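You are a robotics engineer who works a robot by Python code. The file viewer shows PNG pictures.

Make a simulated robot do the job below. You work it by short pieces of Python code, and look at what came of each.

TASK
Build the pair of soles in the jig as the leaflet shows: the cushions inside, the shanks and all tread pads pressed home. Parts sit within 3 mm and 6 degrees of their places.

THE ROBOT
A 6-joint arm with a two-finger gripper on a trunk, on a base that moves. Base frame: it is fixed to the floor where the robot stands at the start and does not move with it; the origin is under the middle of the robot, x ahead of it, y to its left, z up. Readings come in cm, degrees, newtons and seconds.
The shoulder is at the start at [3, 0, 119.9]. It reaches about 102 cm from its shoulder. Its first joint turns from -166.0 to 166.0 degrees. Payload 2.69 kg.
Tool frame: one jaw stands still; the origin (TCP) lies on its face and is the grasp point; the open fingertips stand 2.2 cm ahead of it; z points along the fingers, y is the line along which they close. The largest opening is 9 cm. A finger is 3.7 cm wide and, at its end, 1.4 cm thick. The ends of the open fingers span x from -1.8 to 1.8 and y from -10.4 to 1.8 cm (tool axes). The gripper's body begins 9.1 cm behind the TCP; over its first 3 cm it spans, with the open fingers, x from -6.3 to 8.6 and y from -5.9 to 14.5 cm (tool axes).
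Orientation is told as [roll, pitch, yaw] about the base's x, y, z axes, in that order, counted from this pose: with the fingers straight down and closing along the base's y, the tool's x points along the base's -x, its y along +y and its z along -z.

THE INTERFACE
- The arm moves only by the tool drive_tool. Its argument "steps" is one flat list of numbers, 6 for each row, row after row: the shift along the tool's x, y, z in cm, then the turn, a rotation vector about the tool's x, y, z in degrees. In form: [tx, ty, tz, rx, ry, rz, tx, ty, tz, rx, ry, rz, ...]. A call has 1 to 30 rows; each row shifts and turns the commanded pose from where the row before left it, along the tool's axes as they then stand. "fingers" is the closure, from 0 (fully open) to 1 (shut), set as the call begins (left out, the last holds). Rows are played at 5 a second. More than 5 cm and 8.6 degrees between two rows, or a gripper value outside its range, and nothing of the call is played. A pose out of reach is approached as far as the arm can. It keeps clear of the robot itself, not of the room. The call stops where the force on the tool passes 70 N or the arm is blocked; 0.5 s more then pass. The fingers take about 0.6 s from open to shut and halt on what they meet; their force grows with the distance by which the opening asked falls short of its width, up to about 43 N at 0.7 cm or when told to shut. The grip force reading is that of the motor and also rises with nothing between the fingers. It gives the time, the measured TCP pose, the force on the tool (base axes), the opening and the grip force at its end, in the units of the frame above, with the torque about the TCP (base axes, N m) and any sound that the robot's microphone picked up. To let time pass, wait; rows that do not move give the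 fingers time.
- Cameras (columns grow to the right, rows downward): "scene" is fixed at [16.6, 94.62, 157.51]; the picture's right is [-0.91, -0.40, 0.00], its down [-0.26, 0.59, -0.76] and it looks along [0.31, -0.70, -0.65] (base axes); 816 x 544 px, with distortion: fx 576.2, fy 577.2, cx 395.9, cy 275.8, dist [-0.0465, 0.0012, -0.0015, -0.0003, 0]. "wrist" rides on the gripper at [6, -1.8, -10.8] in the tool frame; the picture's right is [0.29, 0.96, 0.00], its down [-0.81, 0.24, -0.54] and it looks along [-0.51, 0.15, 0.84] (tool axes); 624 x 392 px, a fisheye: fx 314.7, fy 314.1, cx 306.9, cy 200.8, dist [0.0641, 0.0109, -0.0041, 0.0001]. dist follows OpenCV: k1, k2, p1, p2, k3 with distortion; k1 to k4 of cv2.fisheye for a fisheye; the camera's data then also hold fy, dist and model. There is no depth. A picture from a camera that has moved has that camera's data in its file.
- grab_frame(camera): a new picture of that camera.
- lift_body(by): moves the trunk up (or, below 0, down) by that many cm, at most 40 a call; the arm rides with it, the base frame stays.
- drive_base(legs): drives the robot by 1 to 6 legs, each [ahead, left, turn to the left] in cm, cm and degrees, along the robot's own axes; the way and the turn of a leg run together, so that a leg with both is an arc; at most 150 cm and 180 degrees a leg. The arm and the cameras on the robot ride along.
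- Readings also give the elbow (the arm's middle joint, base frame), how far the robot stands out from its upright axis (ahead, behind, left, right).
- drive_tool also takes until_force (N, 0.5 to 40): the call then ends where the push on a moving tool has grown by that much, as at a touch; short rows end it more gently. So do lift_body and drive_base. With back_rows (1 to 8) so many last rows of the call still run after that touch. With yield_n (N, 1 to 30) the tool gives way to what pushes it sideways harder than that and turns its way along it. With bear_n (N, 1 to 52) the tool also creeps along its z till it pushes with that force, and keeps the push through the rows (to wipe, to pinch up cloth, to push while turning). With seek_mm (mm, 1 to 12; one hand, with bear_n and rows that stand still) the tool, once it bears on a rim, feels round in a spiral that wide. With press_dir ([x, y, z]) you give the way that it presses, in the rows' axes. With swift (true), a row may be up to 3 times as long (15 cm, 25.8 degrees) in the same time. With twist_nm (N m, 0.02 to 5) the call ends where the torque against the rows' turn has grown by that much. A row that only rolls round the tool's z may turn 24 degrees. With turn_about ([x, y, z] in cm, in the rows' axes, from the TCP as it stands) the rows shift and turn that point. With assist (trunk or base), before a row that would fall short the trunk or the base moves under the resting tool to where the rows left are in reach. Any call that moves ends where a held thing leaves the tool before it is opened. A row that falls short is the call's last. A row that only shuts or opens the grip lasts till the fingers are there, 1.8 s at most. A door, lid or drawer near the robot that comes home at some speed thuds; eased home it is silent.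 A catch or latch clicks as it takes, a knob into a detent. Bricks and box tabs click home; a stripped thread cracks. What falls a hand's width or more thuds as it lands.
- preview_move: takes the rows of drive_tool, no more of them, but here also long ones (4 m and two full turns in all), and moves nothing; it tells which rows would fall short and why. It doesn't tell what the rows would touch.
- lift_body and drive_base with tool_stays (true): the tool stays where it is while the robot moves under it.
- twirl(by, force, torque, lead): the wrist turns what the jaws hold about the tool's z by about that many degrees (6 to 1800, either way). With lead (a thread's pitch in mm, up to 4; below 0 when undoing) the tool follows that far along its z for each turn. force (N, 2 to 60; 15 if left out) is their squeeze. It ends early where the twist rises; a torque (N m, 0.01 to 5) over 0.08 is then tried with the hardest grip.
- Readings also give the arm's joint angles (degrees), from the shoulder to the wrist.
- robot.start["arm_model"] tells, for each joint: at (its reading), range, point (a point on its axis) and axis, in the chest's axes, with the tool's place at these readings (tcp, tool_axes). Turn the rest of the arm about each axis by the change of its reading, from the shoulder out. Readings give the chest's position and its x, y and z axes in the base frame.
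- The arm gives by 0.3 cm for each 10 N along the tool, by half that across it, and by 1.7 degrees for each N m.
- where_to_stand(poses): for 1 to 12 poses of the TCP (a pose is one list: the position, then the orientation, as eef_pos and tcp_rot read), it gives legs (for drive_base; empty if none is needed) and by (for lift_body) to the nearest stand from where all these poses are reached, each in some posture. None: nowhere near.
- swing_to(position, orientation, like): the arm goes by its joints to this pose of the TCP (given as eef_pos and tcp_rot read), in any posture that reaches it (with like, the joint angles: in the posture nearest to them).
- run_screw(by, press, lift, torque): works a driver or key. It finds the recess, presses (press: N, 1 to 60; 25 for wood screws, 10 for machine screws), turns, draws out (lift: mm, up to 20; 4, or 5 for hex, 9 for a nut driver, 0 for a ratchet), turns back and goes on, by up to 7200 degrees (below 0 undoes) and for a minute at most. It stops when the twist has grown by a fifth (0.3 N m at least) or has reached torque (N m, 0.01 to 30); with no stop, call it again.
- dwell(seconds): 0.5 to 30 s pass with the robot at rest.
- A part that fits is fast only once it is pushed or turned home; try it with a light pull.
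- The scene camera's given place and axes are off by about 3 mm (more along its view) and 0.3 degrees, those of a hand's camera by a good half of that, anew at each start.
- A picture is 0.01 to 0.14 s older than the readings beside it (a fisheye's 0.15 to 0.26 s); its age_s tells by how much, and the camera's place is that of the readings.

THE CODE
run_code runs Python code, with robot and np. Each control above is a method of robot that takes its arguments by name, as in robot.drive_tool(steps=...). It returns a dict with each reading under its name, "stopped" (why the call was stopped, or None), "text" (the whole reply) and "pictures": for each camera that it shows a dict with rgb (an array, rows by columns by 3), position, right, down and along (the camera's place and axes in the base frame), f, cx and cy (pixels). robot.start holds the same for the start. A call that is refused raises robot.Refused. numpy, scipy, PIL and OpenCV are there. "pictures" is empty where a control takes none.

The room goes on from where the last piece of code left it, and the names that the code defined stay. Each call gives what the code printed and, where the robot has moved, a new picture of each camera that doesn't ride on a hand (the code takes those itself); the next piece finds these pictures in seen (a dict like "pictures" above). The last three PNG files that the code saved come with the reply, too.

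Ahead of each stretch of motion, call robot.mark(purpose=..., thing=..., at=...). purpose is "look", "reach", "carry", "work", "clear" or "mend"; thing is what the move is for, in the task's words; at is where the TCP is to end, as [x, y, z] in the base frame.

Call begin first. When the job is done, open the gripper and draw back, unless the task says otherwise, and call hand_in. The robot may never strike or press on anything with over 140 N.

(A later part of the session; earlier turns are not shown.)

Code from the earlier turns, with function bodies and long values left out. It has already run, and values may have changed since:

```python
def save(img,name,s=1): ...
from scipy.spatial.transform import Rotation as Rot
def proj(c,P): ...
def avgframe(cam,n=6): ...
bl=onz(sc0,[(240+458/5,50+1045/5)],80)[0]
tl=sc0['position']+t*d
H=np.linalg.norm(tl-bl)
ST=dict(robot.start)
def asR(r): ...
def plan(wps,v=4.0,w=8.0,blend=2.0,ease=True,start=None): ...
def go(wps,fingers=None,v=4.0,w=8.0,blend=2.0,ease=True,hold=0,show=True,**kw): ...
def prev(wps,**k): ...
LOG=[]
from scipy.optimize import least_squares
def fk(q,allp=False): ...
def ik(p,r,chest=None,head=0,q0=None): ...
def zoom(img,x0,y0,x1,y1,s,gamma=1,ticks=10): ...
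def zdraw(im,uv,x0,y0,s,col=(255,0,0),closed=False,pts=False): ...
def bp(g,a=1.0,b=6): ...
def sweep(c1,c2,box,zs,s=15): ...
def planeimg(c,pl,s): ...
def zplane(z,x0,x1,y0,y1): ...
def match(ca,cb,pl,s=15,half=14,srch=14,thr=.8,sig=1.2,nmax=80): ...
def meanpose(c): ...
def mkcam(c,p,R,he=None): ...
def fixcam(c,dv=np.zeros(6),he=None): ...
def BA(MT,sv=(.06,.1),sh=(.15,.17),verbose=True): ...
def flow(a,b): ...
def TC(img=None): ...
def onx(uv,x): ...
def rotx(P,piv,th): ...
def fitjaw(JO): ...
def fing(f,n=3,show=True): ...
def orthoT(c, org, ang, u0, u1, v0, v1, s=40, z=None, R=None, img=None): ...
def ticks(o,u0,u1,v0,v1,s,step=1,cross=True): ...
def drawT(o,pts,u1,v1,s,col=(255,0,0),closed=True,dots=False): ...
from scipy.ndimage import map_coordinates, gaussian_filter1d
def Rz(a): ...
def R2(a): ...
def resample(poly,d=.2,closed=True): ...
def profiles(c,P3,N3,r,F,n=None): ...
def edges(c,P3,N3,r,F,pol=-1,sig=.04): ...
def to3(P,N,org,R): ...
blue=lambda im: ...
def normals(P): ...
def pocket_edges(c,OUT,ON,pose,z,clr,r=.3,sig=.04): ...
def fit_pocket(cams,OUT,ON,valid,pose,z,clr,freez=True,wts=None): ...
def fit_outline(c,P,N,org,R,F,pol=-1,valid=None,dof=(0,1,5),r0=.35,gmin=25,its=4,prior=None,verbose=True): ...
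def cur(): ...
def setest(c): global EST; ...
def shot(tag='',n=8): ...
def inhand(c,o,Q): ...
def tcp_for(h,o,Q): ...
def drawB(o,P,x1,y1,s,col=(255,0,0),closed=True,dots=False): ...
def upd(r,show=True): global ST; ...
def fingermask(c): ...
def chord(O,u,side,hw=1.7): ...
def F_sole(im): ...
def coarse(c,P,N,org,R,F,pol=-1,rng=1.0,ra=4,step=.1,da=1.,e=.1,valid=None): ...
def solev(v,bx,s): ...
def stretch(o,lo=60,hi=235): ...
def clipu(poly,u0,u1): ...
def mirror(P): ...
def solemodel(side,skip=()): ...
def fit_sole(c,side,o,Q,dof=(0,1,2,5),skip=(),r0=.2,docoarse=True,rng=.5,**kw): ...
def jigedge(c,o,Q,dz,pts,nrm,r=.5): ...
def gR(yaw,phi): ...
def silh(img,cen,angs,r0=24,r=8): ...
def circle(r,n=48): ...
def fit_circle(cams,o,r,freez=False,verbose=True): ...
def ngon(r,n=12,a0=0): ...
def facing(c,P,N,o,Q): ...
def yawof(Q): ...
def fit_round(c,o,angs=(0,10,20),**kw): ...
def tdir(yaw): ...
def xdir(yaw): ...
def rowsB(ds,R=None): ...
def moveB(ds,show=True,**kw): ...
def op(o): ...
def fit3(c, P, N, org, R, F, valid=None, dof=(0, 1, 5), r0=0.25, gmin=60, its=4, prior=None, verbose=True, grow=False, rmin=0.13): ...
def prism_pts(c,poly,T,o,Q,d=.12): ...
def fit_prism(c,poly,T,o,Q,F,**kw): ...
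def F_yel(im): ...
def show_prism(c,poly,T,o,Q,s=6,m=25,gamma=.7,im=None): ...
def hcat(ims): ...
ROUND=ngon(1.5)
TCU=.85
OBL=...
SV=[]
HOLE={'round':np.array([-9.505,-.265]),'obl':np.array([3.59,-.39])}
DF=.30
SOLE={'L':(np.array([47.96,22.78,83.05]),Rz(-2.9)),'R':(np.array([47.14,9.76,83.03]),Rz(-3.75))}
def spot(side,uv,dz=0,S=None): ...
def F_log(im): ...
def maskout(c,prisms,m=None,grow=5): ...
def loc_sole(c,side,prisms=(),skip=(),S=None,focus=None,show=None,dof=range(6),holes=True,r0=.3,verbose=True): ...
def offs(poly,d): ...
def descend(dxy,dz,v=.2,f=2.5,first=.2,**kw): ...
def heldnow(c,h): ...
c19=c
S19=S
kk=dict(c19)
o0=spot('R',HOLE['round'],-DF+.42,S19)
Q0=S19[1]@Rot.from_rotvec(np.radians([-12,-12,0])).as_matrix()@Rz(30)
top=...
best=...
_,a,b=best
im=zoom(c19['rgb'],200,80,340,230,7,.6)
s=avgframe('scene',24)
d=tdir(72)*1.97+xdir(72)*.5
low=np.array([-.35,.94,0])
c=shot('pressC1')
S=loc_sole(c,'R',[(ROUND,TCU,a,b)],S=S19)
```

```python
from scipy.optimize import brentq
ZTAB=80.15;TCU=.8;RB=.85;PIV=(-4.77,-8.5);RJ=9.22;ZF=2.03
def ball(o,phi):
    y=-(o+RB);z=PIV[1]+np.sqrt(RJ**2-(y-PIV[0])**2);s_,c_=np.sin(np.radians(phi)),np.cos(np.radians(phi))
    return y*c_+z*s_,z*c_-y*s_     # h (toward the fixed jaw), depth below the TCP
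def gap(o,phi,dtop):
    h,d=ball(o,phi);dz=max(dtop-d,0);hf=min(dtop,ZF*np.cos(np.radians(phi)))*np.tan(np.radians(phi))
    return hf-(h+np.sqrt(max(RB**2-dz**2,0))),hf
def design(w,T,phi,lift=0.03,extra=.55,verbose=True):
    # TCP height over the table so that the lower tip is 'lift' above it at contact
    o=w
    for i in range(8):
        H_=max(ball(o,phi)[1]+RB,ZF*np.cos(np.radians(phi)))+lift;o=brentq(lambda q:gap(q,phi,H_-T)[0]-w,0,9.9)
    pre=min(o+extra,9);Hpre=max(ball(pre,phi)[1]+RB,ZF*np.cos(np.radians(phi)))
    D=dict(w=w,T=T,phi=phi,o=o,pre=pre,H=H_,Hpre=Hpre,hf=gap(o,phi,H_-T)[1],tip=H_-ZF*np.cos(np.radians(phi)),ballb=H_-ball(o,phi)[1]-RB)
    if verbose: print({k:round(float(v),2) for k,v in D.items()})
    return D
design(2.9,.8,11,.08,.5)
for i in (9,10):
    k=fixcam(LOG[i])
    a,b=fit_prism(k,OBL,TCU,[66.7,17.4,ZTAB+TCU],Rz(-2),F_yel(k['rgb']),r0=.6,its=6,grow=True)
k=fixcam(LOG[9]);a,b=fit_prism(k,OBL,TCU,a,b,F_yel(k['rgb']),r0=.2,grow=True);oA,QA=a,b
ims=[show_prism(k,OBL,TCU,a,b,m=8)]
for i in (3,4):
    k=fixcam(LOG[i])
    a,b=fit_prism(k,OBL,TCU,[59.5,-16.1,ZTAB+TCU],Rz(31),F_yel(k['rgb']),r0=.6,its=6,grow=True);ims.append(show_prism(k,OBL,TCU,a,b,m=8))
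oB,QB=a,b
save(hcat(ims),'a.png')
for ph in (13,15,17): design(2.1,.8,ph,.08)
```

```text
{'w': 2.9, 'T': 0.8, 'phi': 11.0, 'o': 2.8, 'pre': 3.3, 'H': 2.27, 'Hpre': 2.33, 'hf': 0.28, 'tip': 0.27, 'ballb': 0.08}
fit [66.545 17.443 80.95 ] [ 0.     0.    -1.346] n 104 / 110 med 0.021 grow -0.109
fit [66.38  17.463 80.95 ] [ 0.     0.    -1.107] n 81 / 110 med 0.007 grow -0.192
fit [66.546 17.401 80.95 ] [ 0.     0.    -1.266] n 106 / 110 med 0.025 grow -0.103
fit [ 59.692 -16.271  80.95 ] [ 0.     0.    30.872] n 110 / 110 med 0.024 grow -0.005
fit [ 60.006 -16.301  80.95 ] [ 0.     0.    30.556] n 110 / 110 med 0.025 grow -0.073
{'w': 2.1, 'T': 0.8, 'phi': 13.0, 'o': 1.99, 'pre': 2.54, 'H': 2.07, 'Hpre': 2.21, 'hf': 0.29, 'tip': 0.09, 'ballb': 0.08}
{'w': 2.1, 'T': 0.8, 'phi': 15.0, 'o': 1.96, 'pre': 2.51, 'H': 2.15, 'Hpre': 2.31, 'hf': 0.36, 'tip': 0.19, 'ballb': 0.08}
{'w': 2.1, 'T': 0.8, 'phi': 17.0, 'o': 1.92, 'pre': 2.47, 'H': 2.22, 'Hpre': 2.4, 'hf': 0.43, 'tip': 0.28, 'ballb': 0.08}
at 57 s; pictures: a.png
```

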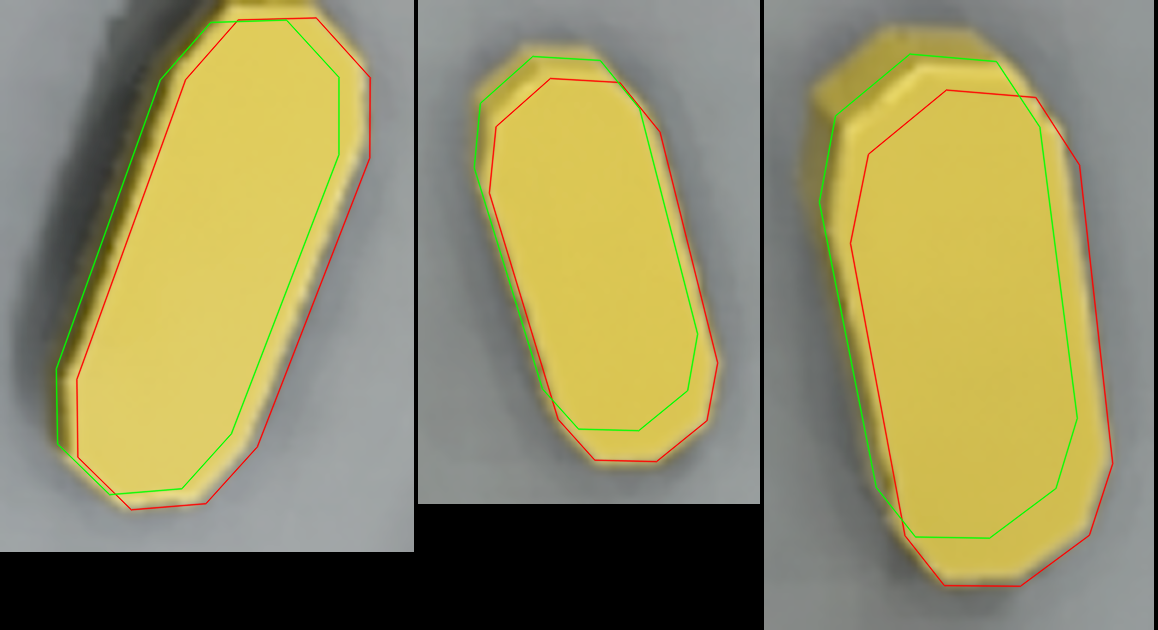

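```python
def boxpts(x,y,z,d=1.0):
    g=np.meshgrid(*[np.linspace(a,b,max(int((b-a)/d)+1,2)) for a,b in (x,y,z)]);return np.stack([k.ravel() for k in g],1)
def cylpts(r,z0,z1):
    a=np.linspace(0,2*np.pi,24,endpoint=False);return np.vstack([np.c_[r*np.cos(a),r*np.sin(a),np.full(24,z)] for z in np.linspace(z0,z1,7)])
def handparts(o=3):
    return dict(fixed=np.vstack([boxpts((-1.8,1.8),(0,1.5),(-2,1.6)),boxpts((-1.9,1.9),(0,2.6),(-9,-2))]),mov=np.vstack([boxpts((-2,2),(-o-2,-o),(-2,1.3)),boxpts((-2,2),(-7,-4),(-9,-5))]),
      body=boxpts((-3.3,3.3),(-6,3),(-14,-8.5)),cam=boxpts((4,8.7),(-4,.5),(-13,-9.1)),block=boxpts((-6.5,2),(6,14.6),(-17,-9.1)),wrist=cylpts(4,-14,-20))
LEAF=dict(bl=np.array([68.15,11.0,80.15]),br=np.array([65.9,-31.0,80.15]),V=(tl-bl)/H,H=29.8)
def leafdist(P):
    u=(LEAF['br']-LEAF['bl']);Wd=np.linalg.norm(u);u=u/Wd;v=LEAF['V'];n=np.cross(u,v);q=P-LEAF['bl']
    a,b,c_=q@u,q@v,q@n;return np.sqrt((a-np.clip(a,0,Wd))**2+(b-np.clip(b,0,LEAF['H']))**2+c_**2)
WALL=dict(back=lambda P:(90.3+.055*P[:,1])-P[:,0],right=lambda P:P[:,1]-(-41.0-.055*P[:,0]))
def clear(p,r,o=3,verbose=True):
    R=asR(r);out={}
    parts={k:np.array(p)+v@R.T for k,v in handparts(o).items()}
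    q,e=ik(p,R);ch=np.array(ST['chest position']);Rh=Rz(ST['robot x, y, heading'][2]);pts=fk(q,True)[2]@Rh.T+ch
    for k,P in parts.items(): out[k]=(leafdist(P).min(),WALL['back'](P).min(),WALL['right'](P).min())
    A=np.linspace(pts[4],pts[5],20);out['forearm']=(leafdist(A).min()-5.5,WALL['back'](A).min()-5.5,WALL['right'](A).min()-5.5)
    m=np.array(list(out.values()));ks=list(out)
    if verbose: print('clear: '+', '.join('%s %.1f (%s)'%(n,m[:,i].min(),ks[m[:,i].argmin()]) for i,n in enumerate(['leaflet','back','right'])),'ik',q.round(0),round(e,2))
    return out
D=design(2.1,.8,15,.08)
yw=88.7;R=gR(yw,15);g=np.array([66.6,17.4,0])+tdir(yw)*(1.05+.15-D['hf'])
clear([*g[:2],82.3],R);clear([*g[:2],85],R)
robot.mark(purpose='reach',thing='oblong cushion',at=[*g[:2],82.3])
p,R1=cur()
wp=[(p+[0,0,3],R1),([g[0]-2,g[1],88],R),([*g[:2],84.6],R)];prev(wp)
go(wp,fingers=op(2.5),hold=3)
c=shot('hoverA');save(c['rgb'],'a.png',2)
bx=(-3.5,3.5,-4,4)
save(hcat([ticks(orthoT(c,[66.6,17.4,80.95],-1.3,*bx,s=90),*bx,90),ticks(orthoT(fixcam(LOG[4]),[59.7,-16.2,80.95],30.7,*bx,s=90),*bx,90)]),'b.png')
```

```text
{'w': 2.1, 'T': 0.8, 'phi': 15.0, 'o': 1.96, 'pre': 2.51, 'H': 2.15, 'Hpre': 2.31, 'hf': 0.36, 'tip': 0.19, 'ballb': 0.08}
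clear: leaflet 1.6 (cam), back 13.8 (forearm), right 50.5 (forearm) ik [-15.  52.   0.  76.   5.  67. -76.] 0.0
clear: leaflet 2.9 (cam), back 13.8 (forearm), right 50.3 (forearm) ik [-15.  50.   0.  75.   5.  69. -76.] 0.0
11 every row is in reach
t 60.6 pos [65.63, 17.4, 84.55] rot [15.2, 0.0, 88.9] F [-0.3, 0.2, -0.3] M [0.01, -0.02, -0.01] open 2.5 grip 0.1 | stop: 
    ['mean force: [0.05, 0.05, 0.14]']
at 61 s; pictures: scene, a.png, b.png
```

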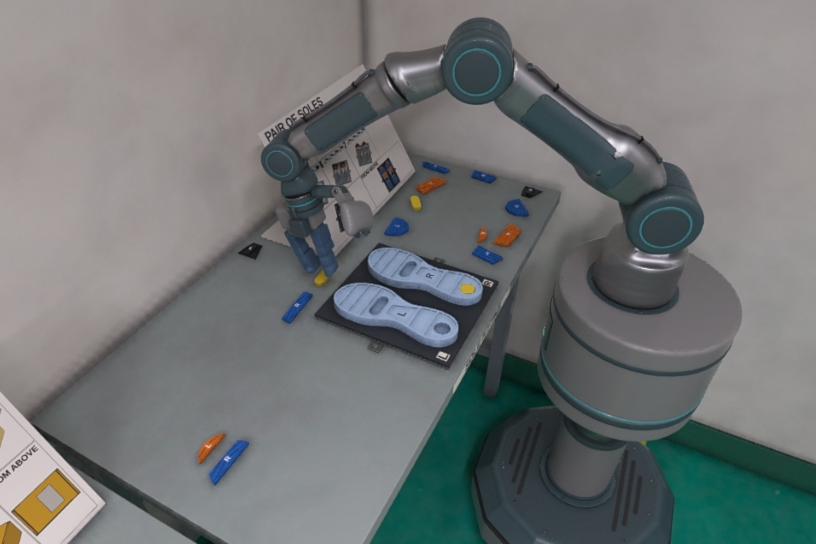

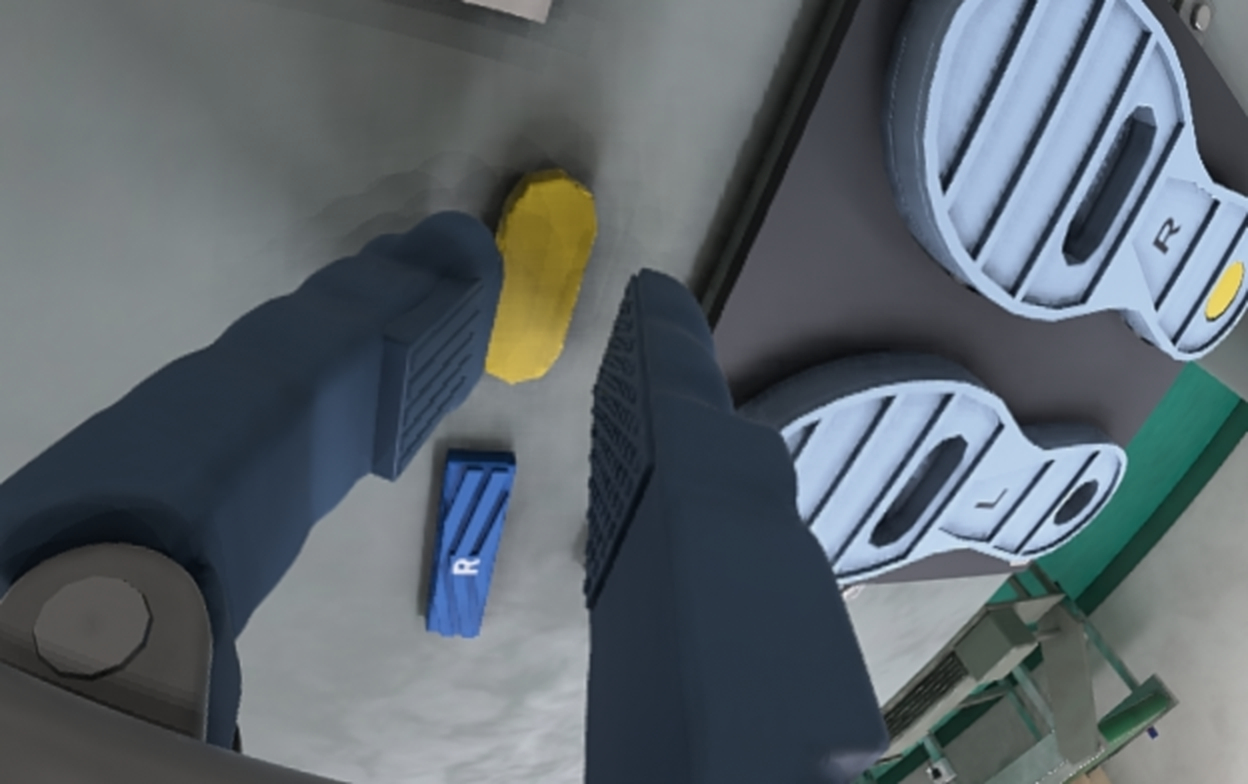

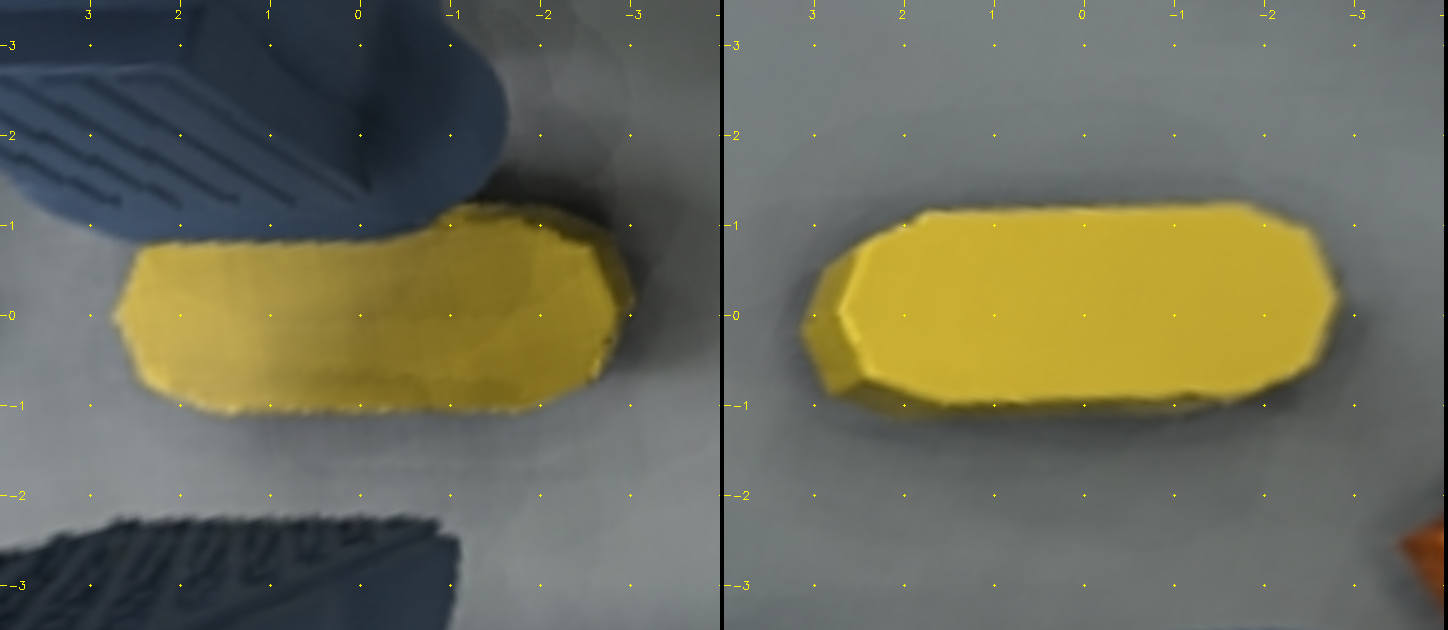

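```python
cA=c
def edges(c,P3,N3,r,F,pol=-1,sig=.04):
    if F.ndim==3:
        vs=[profiles(c,P3,N3,r,F[...,i]) for i in range(F.shape[2])];t=vs[0][0];ok=vs[0][2]
        g=np.sqrt(sum(gaussian_filter1d(np.nan_to_num(v[1]),sig/(t[1]-t[0]),axis=1,order=1,mode='nearest')**2 for v in vs))/(t[1]-t[0])
    else:
        t,v,ok=profiles(c,P3,N3,r,F)
        g=gaussian_filter1d(np.nan_to_num(v),sig/(t[1]-t[0]),axis=1,order=1,mode='nearest')/(t[1]-t[0]);g=np.abs(g) if pol==0 else g*pol
    pk=np.zeros_like(g,bool);pk[:,1:-1]=(g[:,1:-1]>=g[:,:-2])&(g[:,1:-1]>g[:,2:])
    sc_=np.where(pk,g*(1-.5*(t/r)**2),-1e9);k=sc_.argmax(1);ok=ok&pk.any(1);k=np.clip(k,1,len(t)-2);i=np.arange(len(k))
    den=g[i,k-1]-2*g[i,k]+g[i,k+1];d=np.where(den<0,.5*(g[i,k-1]-g[i,k+1])/np.minimum(den,-1e-9),0)
    return t[k]+d*(t[1]-t[0]),g[i,k],ok
def profiles(c,P3,N3,r,F,n=None):
    n=n or int(r/.02)*2+1;t=np.linspace(-r,r,n)
    uv=proj(c,(P3[:,None]+t[None,:,None]*N3[:,None]).reshape(-1,3))
    v=map_coordinates(F,[uv[:,1],uv[:,0]],order=1,cval=np.nan).reshape(len(P3),n)
    m=c.get('mask');m=(fingermask(c) if c['model']=='fisheye' else np.ones(F.shape[:2],np.uint8)) if m is None else m
    ok=map_coordinates(m.astype(np.float32),[uv[:,1],uv[:,0]],order=0,cval=0).reshape(len(P3),n).min(1)>.5
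    return t,v,ok&np.isfinite(v).all(1)
def F_rgb(im): return 120*np.log(im.astype(np.float32)+25)
def F_yn(im):
    f=im.astype(np.float32);return 400*((f[...,0]+f[...,1])/2-f[...,2])/(f.sum(2)+30)
def stad(a,r):
    q=r/np.sqrt(2);return np.array([(r,a),(q,a+q),(0,a+r),(-q,a+q),(-r,a),(-r,-a),(-q,-a-q),(0,-a-r),(q,-a-q),(r,-a)])
def prism_pts(c,poly,T,o,Q,d=.12,both=True):
    P,N=resample(poly,d);f=facing(c,P,N,o,Q)
    top=(f<0)|((f>.25)&both);bot=(f>.25)|((f>=0)&(f<.04))
    return np.vstack([np.c_[P,np.zeros(len(P))][top],np.c_[P,np.full(len(P),-T)][bot]]),np.vstack([N[top],N[bot]])
def edge_res(c,P,N,o,Q,F,r=.14):
    N3=np.c_[N,np.zeros(len(N))]@Q.T;d,g,ok=edges(c,o+P@Q.T,N3,r,F);return d,ok&(g>60)
def fit_stad(c,o,Q,a,r,T,hole=False):
    for it in range(3):
        if hole: P,N=resample(stad(a,r),.1);P=np.c_[P,np.zeros(len(P))];N=-N;F=F_log(c['rgb'])
        else: P,N=prism_pts(c,stad(a,r),T,o,Q,.1);F=F_rgb(c['rgb'])
        o,Q=fit3(c,P,N,o,Q,F,r0=.18,verbose=False,its=2);d,ok=edge_res(c,P,N,o,Q,F)
        if hole: d=-d;N=-N
        s=least_squares(lambda y:(d-y[0]*np.abs(N[:,1])-y[1]-N@y[2:])[ok],[0,0,0,0],loss='soft_l1',f_scale=.02);a+=s.x[0];r+=s.x[1]
    print('a %.3f r %.3f half-length %.3f'%(a,r,a+r),o,round(yawof(Q),1),ok.sum(),np.median(np.abs(s.fun)).round(3));return o,Q
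oA,QA=fit_stad(cA,np.array([66.6,17.35,80.95]),Rz(-1.3),1.68,1.07,.8)
fit_stad(fixcam(LOG[9]),np.array([66.65,17.3,80.95]),Rz(-1.3),1.68,1.07,.8)
oB,QB=fit_stad(fixcam(LOG[4]),np.array([59.83,-16.18,80.95]),Rz(29.3),1.68,1.07,.8)
fit_stad(fixcam(LOG[3]),oB,QB,1.68,1.07,.8)
for i,side,k,o,Q in SV[:4]: fit_stad(k,spot(side,HOLE['obl'],-DF,(o,Q)),Q,1.63,1.12,0,True)
```

```text
a 1.747 r 1.055 half-length 2.803 [66.597 17.325 80.95 ] -0.4 98 0.012
a 1.687 r 1.053 half-length 2.740 [66.657 17.334 80.95 ] -0.6 148 0.01
a 1.731 r 1.064 half-length 2.794 [ 59.832 -16.173  80.95 ] 32.0 123 0.006
a 1.717 r 1.057 half-length 2.774 [ 59.643 -16.235  80.95 ] 31.5 106 0.009
a 1.688 r 1.102 half-length 2.790 [ 48.197 -21.071  82.152] -96.1 132 0.011
a 1.694 r 1.107 half-length 2.801 [ 48.326 -21.057  82.228] -95.6 132 0.009
a 1.680 r 1.111 half-length 2.790 [51.497 22.262 82.852] -3.0 132 0.011
a 1.685 r 1.099 half-length 2.784 [76.531 30.573 82.054] 83.9 132 0.01
at 61 s; pictures: none, as the robot has not moved
```

```python
OBC=stad(1.69,1.055);OBLH=stad(1.685,1.11)
def grasp(c,edgept,yw,D,clr=.13,sq=.3,touch=True,R=None,above=.45):
    # edgept: point on the part's fixed-jaw side, at the middle of the grip
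    R=gR(yw,D['phi']) if R is None else R;g=np.array(edgept,float)+tdir(yw)*(clr-D['hf']);setest(c)
    z=ZTAB+D['Hpre']
    rows=plan([([g[0],g[1],max(z+1.0,min(c['p'][2]-.8,z+2))],R),([g[0],g[1],z+above],R)],v=1.5,blend=.4)
    n=int((above+.35)/.2);rows=np.vstack([rows,np.tile(np.r_[R.T@[0,0,-.2],0,0,0],(n,1))])
    r=upd(robot.drive_tool(steps=[float(x) for x in rows.ravel()],until_force=2.5))
    print('   touch at table +',round(r['eef_pos'][2]-D['Hpre'],2),'(should be',ZTAB,')')
    return r
def close(D,sq=.3,sink=None):
    s=(D['Hpre']-D['H']) if sink is None else sink
    return moveB([(0,0,-s/2),(0,0,-s/2),(0,0,0),(0,0,0),(0,0,0)],fingers=op(D['o']-sq))
D=design(2.11,.8,15,.08);yw=yawof(QA)+90
r=grasp(cA,oA+tdir(yw)*1.055,yw,D)
c=shot('touchA');tA=c
if r['stopped'] and abs(r['eef_pos'][2]-D['Hpre']-ZTAB)<.3:
    close(D);c=shot('gripA')
save(c['rgb'],'a.png',2)
for k in (tA,c):
    kk=dict(k);zt=k['p'][2]-(D['Hpre'] if k is tA else D['H']);print('table by touch',zt)
    a,b=fit_stad(kk,np.array([*oA[:2],zt+.8])+(tdir(yw)*.13 if k is c else 0),QA,1.69,1.055,.8)
save(show_prism(c,OBC,.8,a,b,m=15),'b.png')
```

```text
{'w': 2.11, 'T': 0.8, 'phi': 15.0, 'o': 1.97, 'pre': 2.52, 'H': 2.15, 'Hpre': 2.31, 'hf': 0.36, 'tip': 0.19, 'ballb': 0.08}
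t 62.7 pos [65.97, 17.27, 82.34] rot [14.8, -0.2, 89.5] F [0.1, -0.4, 1.5] M [-0.03, -0.01, -0.04] open 2.5 grip 0.0 | stop: stopped in row 7: the force on the tool changed by as much as was aske
   touch at table + 80.03 (should be 80.15 )
t 64.0 pos [65.98, 17.35, 82.28] rot [15.0, 0.0, 89.4] F [-0.3, -2.0, 3.3] M [0.02, 0.02, -0.01] open 1.93 grip 12.8 | stop: 
    ['mean force: [-0.55, -0.76, 3.41]']
table by touch 80.04838594166117
a 1.731 r 1.067 half-length 2.798 [66.597 17.404 80.848] -0.7 66 0.011
table by touch 80.15687101758624
a 1.732 r 1.043 half-length 2.775 [66.595 17.346 80.957] -0.8 55 0.011
at 64 s; pictures: scene, a.png, b.png
```

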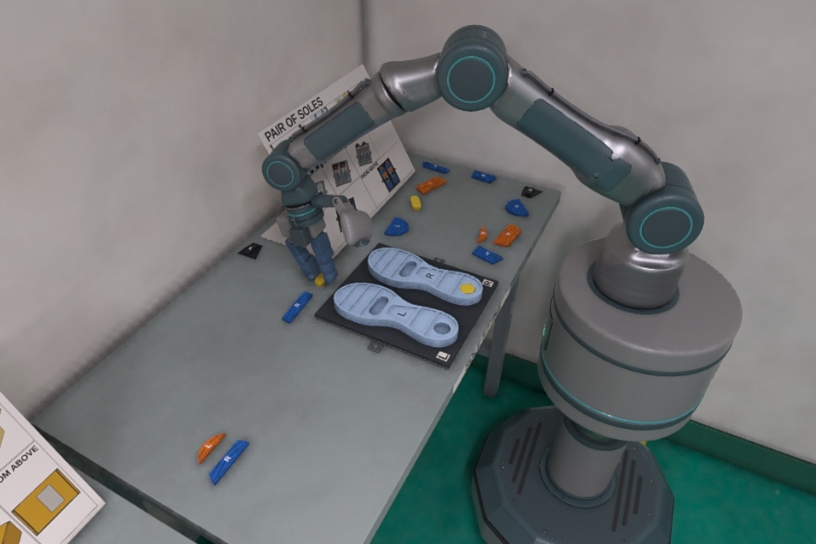

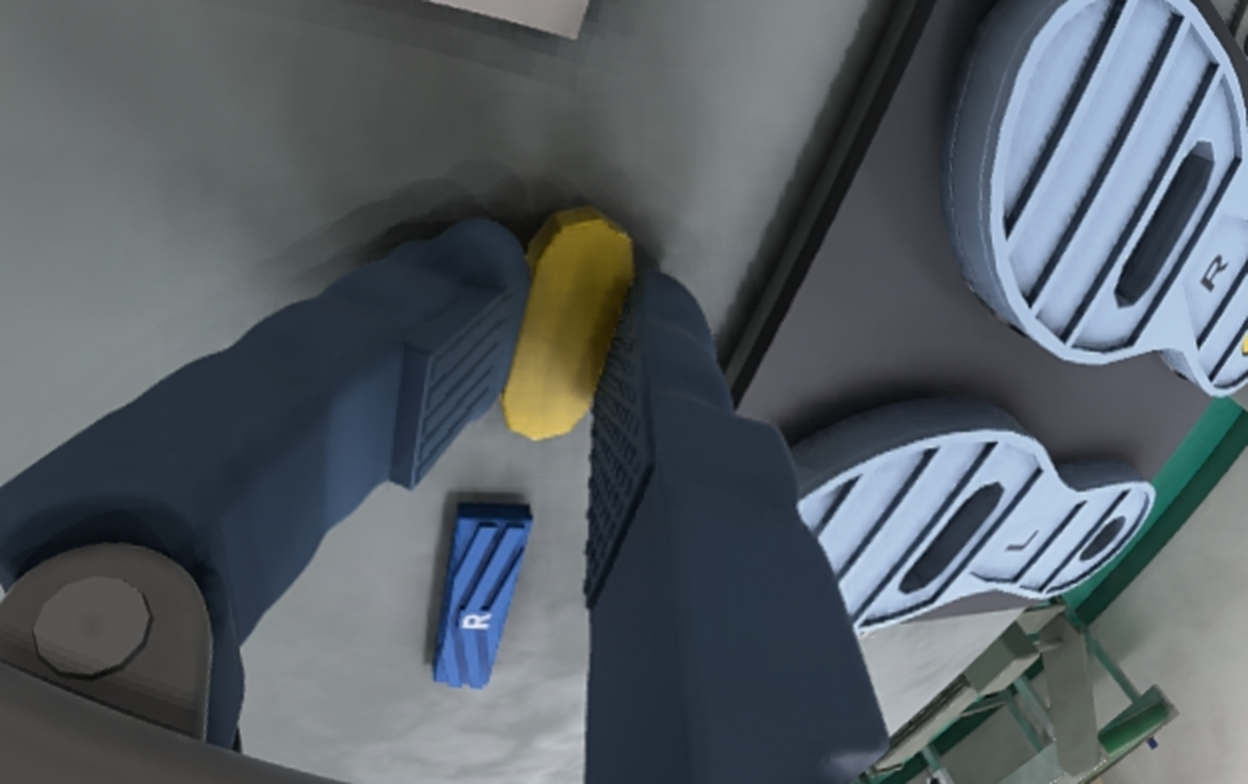

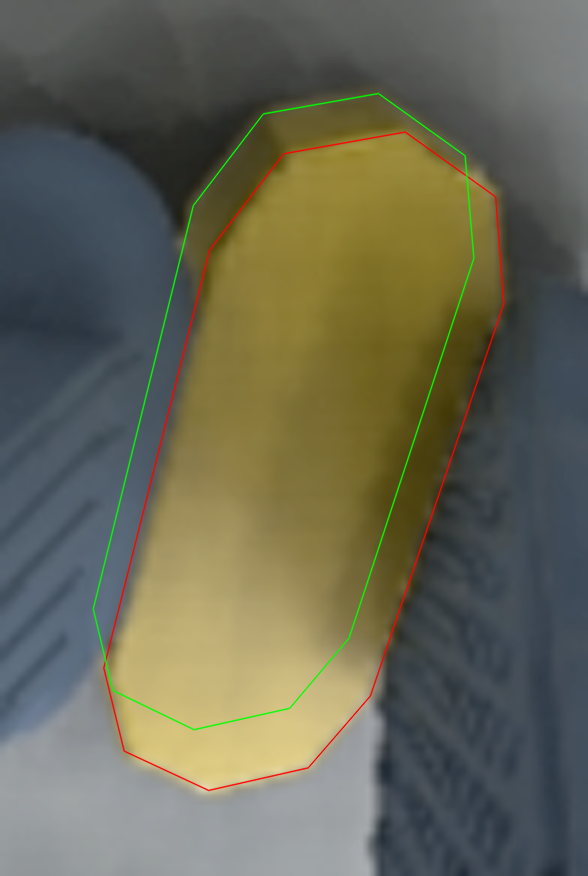

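```python
OBC=stad(1.71,1.05);gA=c
a,b=fit_prism(gA,OBC,.8,a,b,F_rgb(gA['rgb']),r0=.15);hA=inhand(gA,a,b)
def carry(c,h,T,tgt,Qt,up=4.5,via=(),hover=.45,v=3.5):
    p,R=tcp_for(h,np.array(tgt)+[0,0,T+hover],Qt);setest(c);p0,R1=cur()
    wp=[(np.r_[p0[:2],max(p0[2]+up,p[2]+1.2)],R1)]+list(via)+[(p+[0,0,1.6],R),(p,R)];prev(wp)
    return go(wp,v=v,blend=1.5,hold=3)
def check(c,h,poly,T,side,uv,ang=0,prisms=(),skip=(),refit=True,show='a.png',F=F_rgb):
    a,b=heldnow(c,h)
    if refit:
        a2,b2=fit_prism(c,poly,T,a,b,F(c['rgb']),r0=.15,verbose=False);print('   shift in hand',b.T@(a2-a),round(yawof(b.T@b2),2));a,b=a2,b2
    S=loc_sole(c,side,[(poly,T,a,b)]+list(prisms),skip=skip,show=show)
    e=S[1].T@(a-b[:,2]*T-spot(side,uv,0,S));er=Rot.from_matrix((S[1]@Rz(ang)).T@b).as_euler('xyz',degrees=True)
    print('   bottom - place (sole axes)',e,'turn',er);return a,b,S,e,er
robot.mark(purpose='carry',thing='oblong cushion',at=[50.9,22.2,85.1])
carry(gA,hA,.8,spot('L',HOLE['obl']),SOLE['L'][1])
c=shot('overA');a,b,S,e,er=check(c,hA,OBC,.8,'L',HOLE['obl'])
```

```text
fit [66.598 17.346 80.957] [ 0.     0.    -0.632] n 48 / 91 med 0.018 grow 0.0
7 every row is in reach
t 66.3 pos [50.74, 22.26, 85.66] rot [15.1, 0.0, 87.4] F [-0.3, 0.5, -1.1] M [0.0, 0.01, -0.03] open 1.93 grip 12.5 | stop: 
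    ['mean force: [0.08, -0.19, -0.25]']
   shift in hand [ 0.015 -0.003  0.   ] -0.04
fit [48.038 22.92  82.998] [-0.223 -0.123 -2.78 ] n 433 / 871 med 0.022 grow 0.0
   bottom - place (sole axes) [-0.178 -0.091  0.441] turn [0.159 0.155 0.106]
at 66 s; pictures: scene, a.png
```

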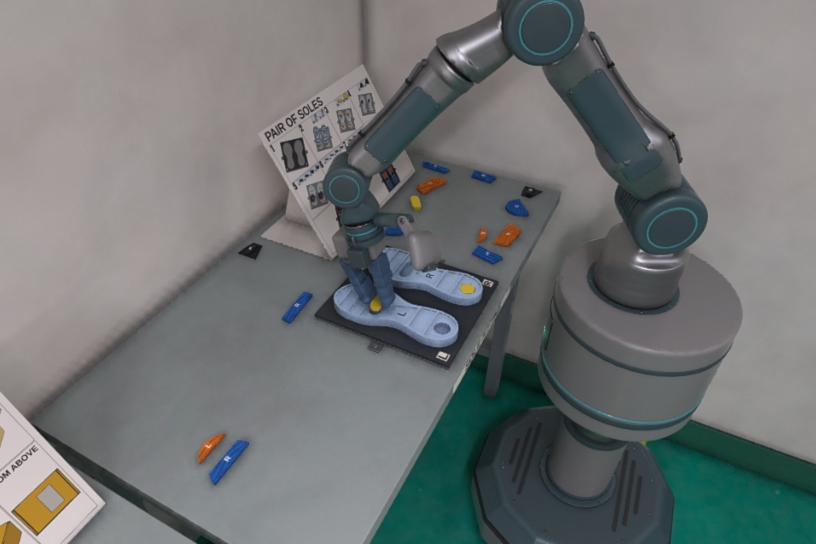

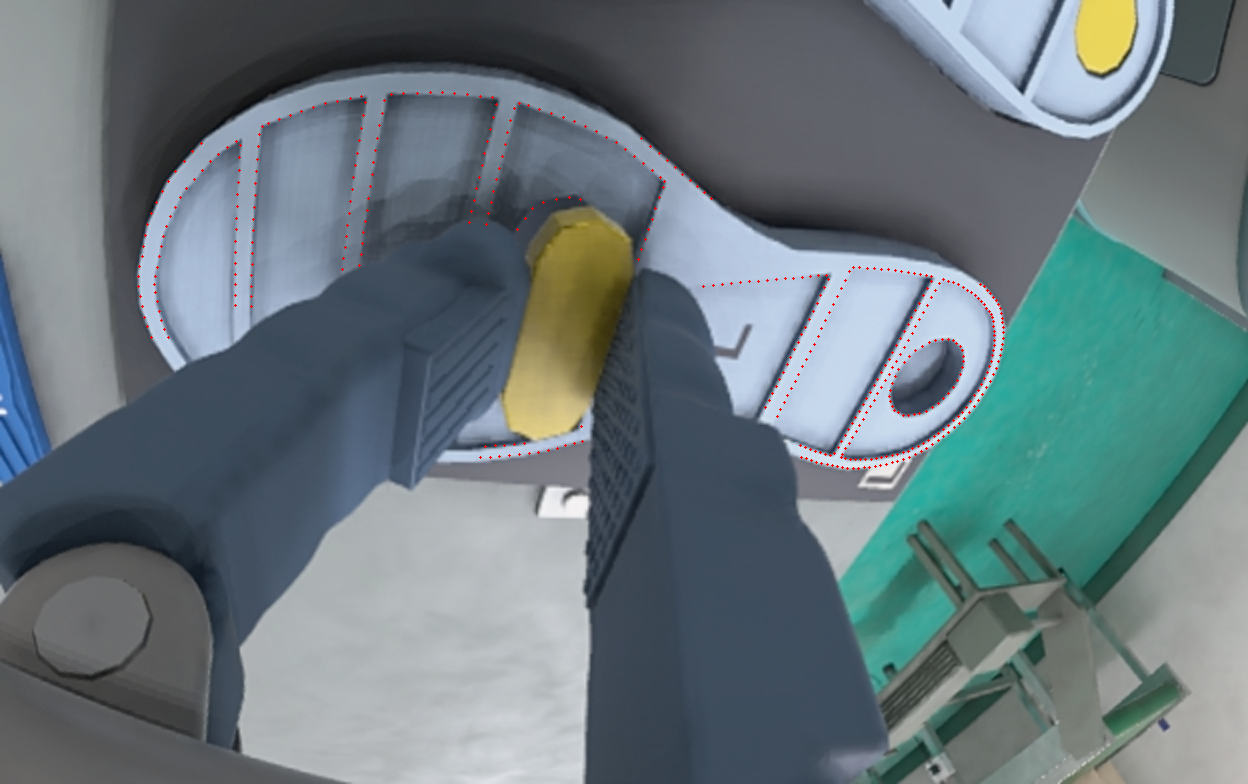

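```python
d=S[1]@(-e+[-.01,.02,0]);descend(d,.8,first=.15)
c=shot('downA');a,b,S,e,er=check(c,hA,OBC,.8,'L',HOLE['obl'],show=None)
def view_place(c,poly,T,a,b,S,side,uv,hp,dz,name='a.png',s=6):
    top=proj(c,a+np.c_[poly,np.zeros(len(poly))]@b.T);x0,y0=np.maximum(top.min(0)-30,0).astype(int);x1,y1=(top.max(0)+30).astype(int)
    im=zoom(c['rgb'],x0,y0,x1,y1,s,.6,0);im2=im.copy()
    zdraw(im,top,x0,y0,s,(255,0,0),True);zdraw(im,proj(c,a+np.c_[poly,np.full(len(poly),-T)]@b.T),x0,y0,s,(0,255,0),True)
    zdraw(im,proj(c,spot(side,uv,dz,S)+np.c_[hp,np.zeros(len(hp))]@S[1].T),x0,y0,s,(0,0,255),True);save(hcat([im,im2]),name)
view_place(c,OBC,.8,a,b,S,'L',HOLE['obl'],OBLH,-DF)
print('TCP over top',c['p'][2]-S[0][2])
```

```text
t 68.1 pos [51.0, 22.36, 84.72] rot [15.1, 0.0, 87.3] F [-2.3, 1.7, -0.9] M [0.07, 0.12, -0.05] open 1.89 grip 12.1 | stop: stopped in row 5: the force on the tool changed by as much as was aske
   shift in hand [-0.002  0.005 -0.   ] 0.24
fit [48.131 22.958 82.936] [-0.04  -0.101 -2.74 ] n 433 / 871 med 0.024 grow 0.0
   bottom - place (sole axes) [-0.13   0.051 -0.313] turn [0.109 0.243 0.317]
TCP over top 1.847164072294845
at 68 s; pictures: scene, a.png
```

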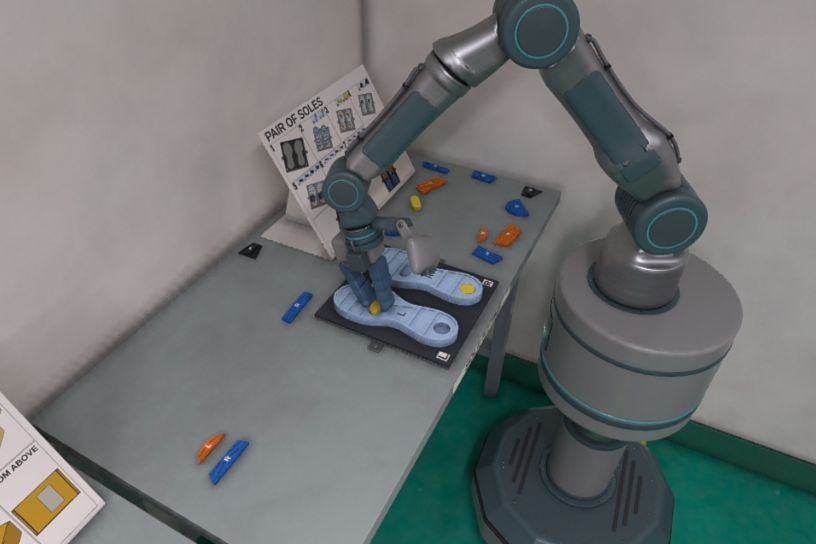

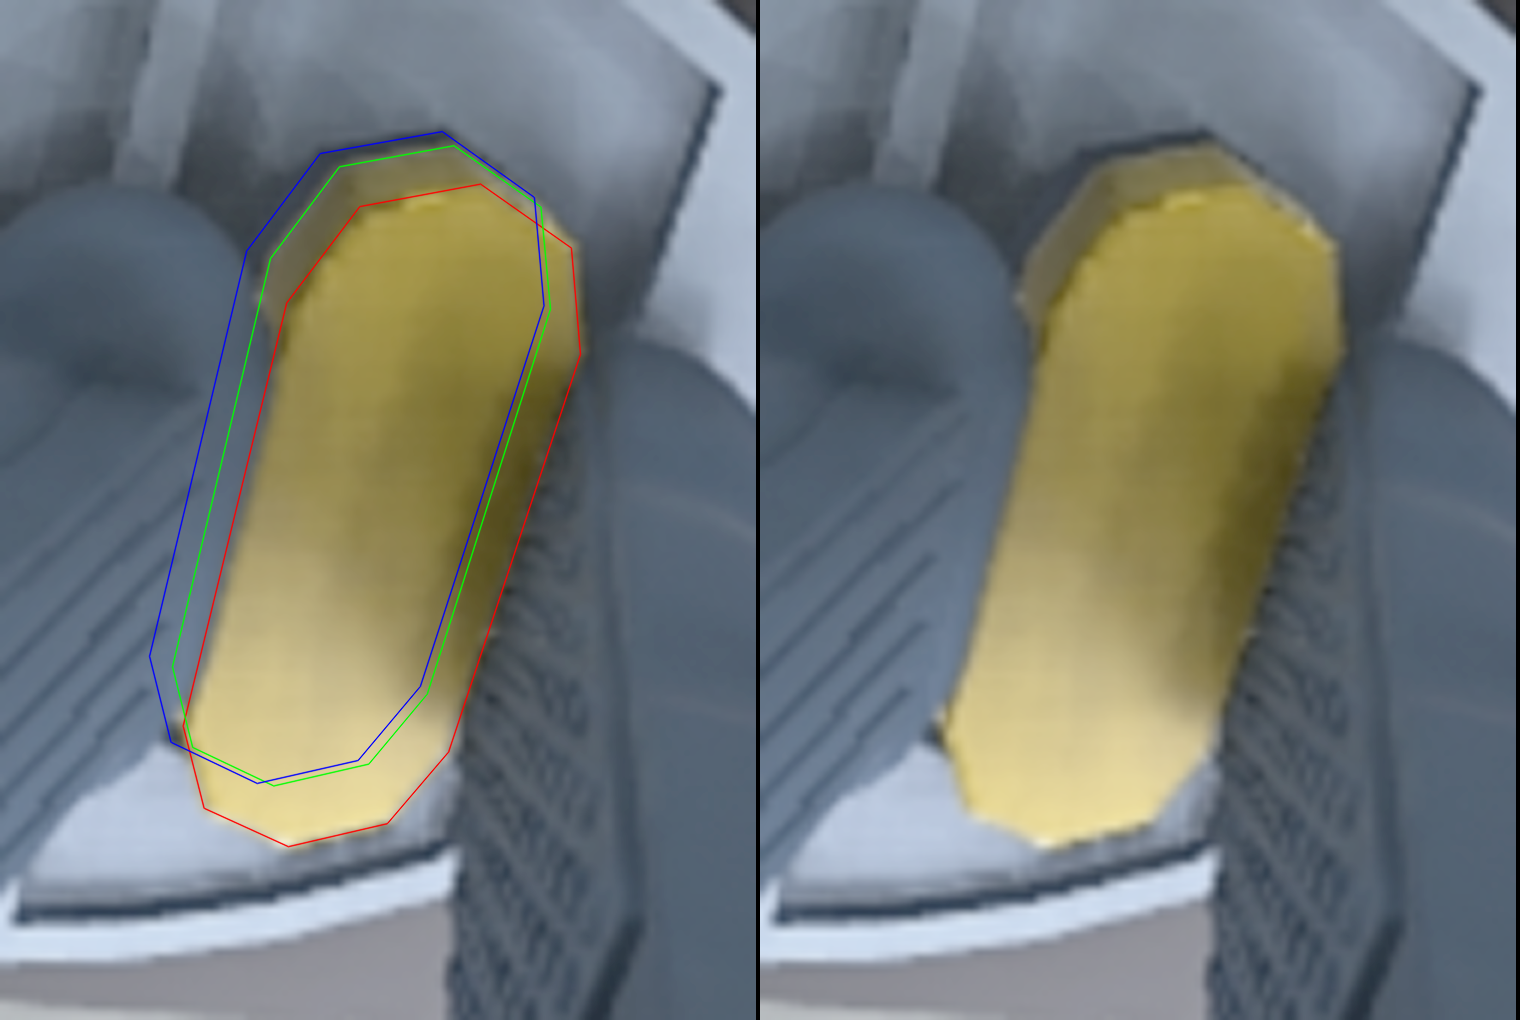

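```python
d=S[1]@np.r_[-e[:2]+[0,.01],0]
moveB([(0,0,.1),d,(0,0,0),(0,0,0),(0,0,0)])
c=shot('downA2');a,b,S,e,er=check(c,hA,OBC,.8,'L',HOLE['obl'],show=None)
view_place(c,OBC,.8,a,b,S,'L',HOLE['obl'],OBLH,-DF)
print('TCP over top',c['p'][2]-S[0][2])
```

```text
t 69.2 pos [50.97, 22.37, 84.9] rot [15.4, -0.1, 87.4] F [-5.2, 3.4, -0.8] M [0.07, 0.17, 0.04] open 1.89 grip 11.3 | stop: 
    ['mean force: [-5.29, 2.8, -0.78]']
   shift in hand [-0.006  0.009 -0.   ] 0.24
fit [48.128 22.836 83.024] [ 0.066 -0.064 -2.627] n 430 / 871 med 0.023 grow 0.0
   bottom - place (sole axes) [-0.151  0.047 -0.291] turn [-0.025  0.445  0.293]
TCP over top 1.8685082962546744
at 69 s; pictures: scene, a.png
```

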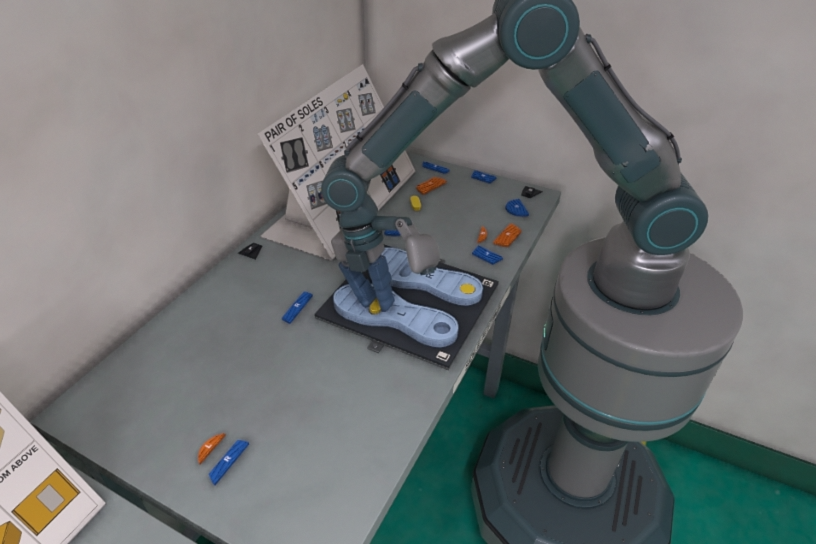

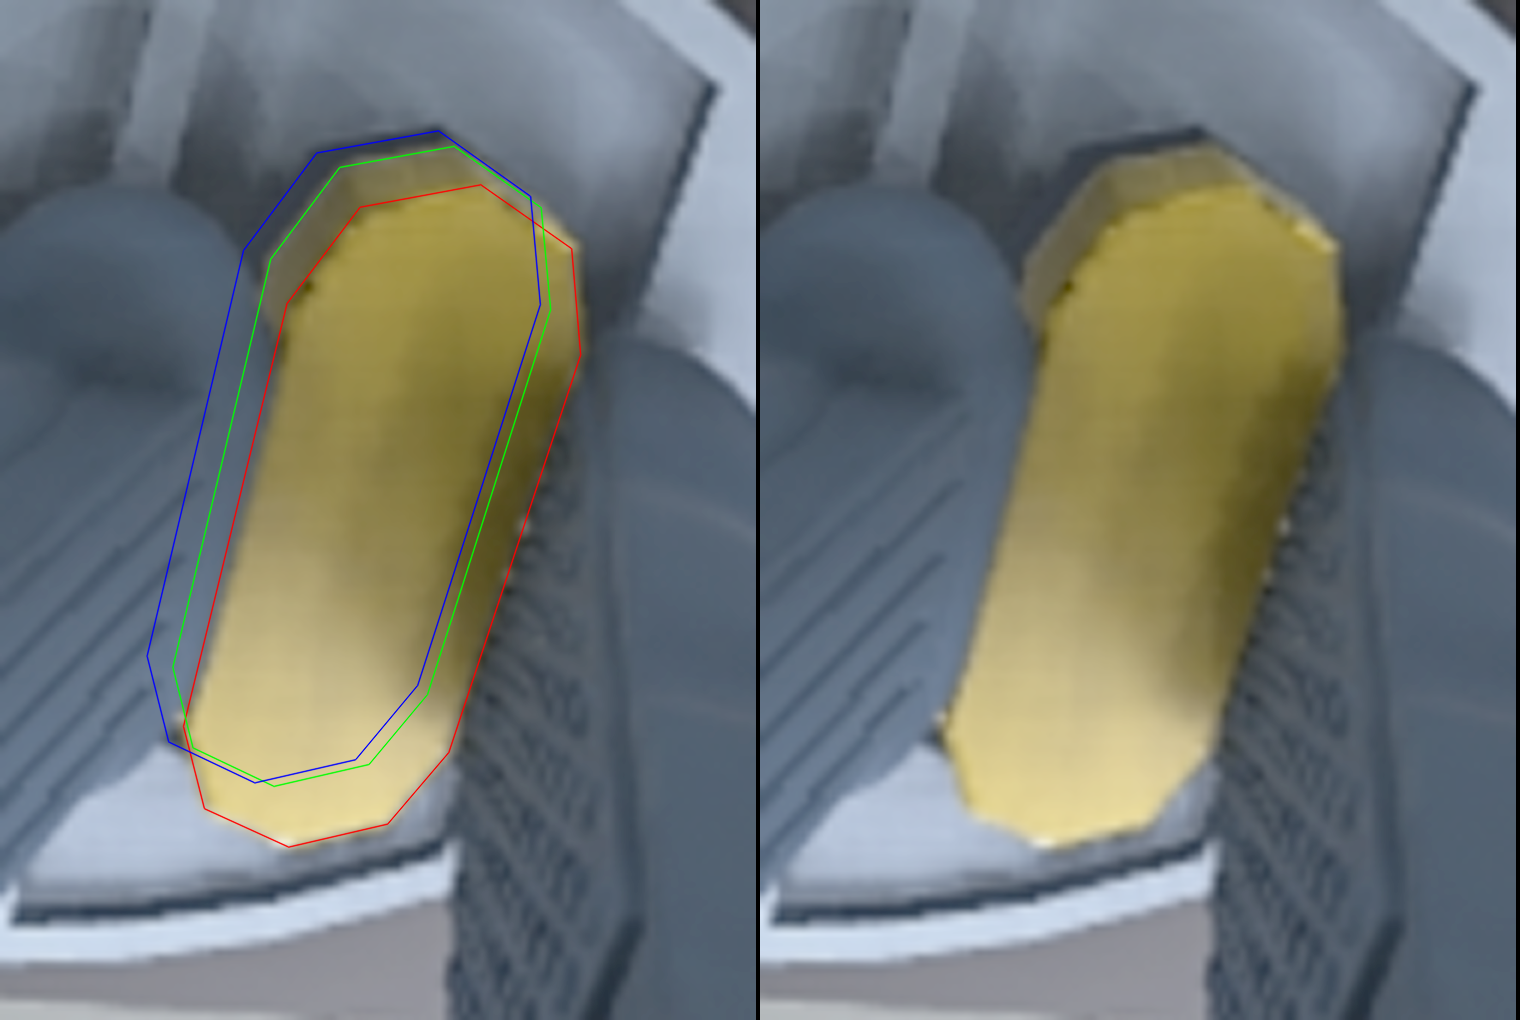

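```python
RB=.55;RJ=9.62
moveB([(0,0,.15),(0,0,0),(0,0,0),(0,0,0)])
c=shot('downA3');a,b,S,e,er=check(c,hA,OBC,.8,'L',HOLE['obl'],show=None)
view_place(c,OBC,.8,a,b,S,'L',HOLE['obl'],OBLH,-DF)
print('TCP over top',c['p'][2]-S[0][2])
```

```text
t 70.1 pos [50.96, 22.38, 84.93] rot [15.6, -0.1, 87.2] F [-5.5, 3.7, -2.8] M [0.18, 0.28, -0.12] open 1.89 grip 11.4 | stop: 
    ['mean force: [-6.56, 2.97, -2.41]']
   shift in hand [-0.006  0.013  0.   ] 0.33
fit [48.166 22.876 83.048] [ 0.075  0.095 -2.804] n 429 / 871 med 0.021 grow 0.0
   bottom - place (sole axes) [-0.171  0.052 -0.293] turn [0.018 0.512 0.312]
TCP over top 1.8596607556562645
at 70 s; pictures: scene, a.png
```

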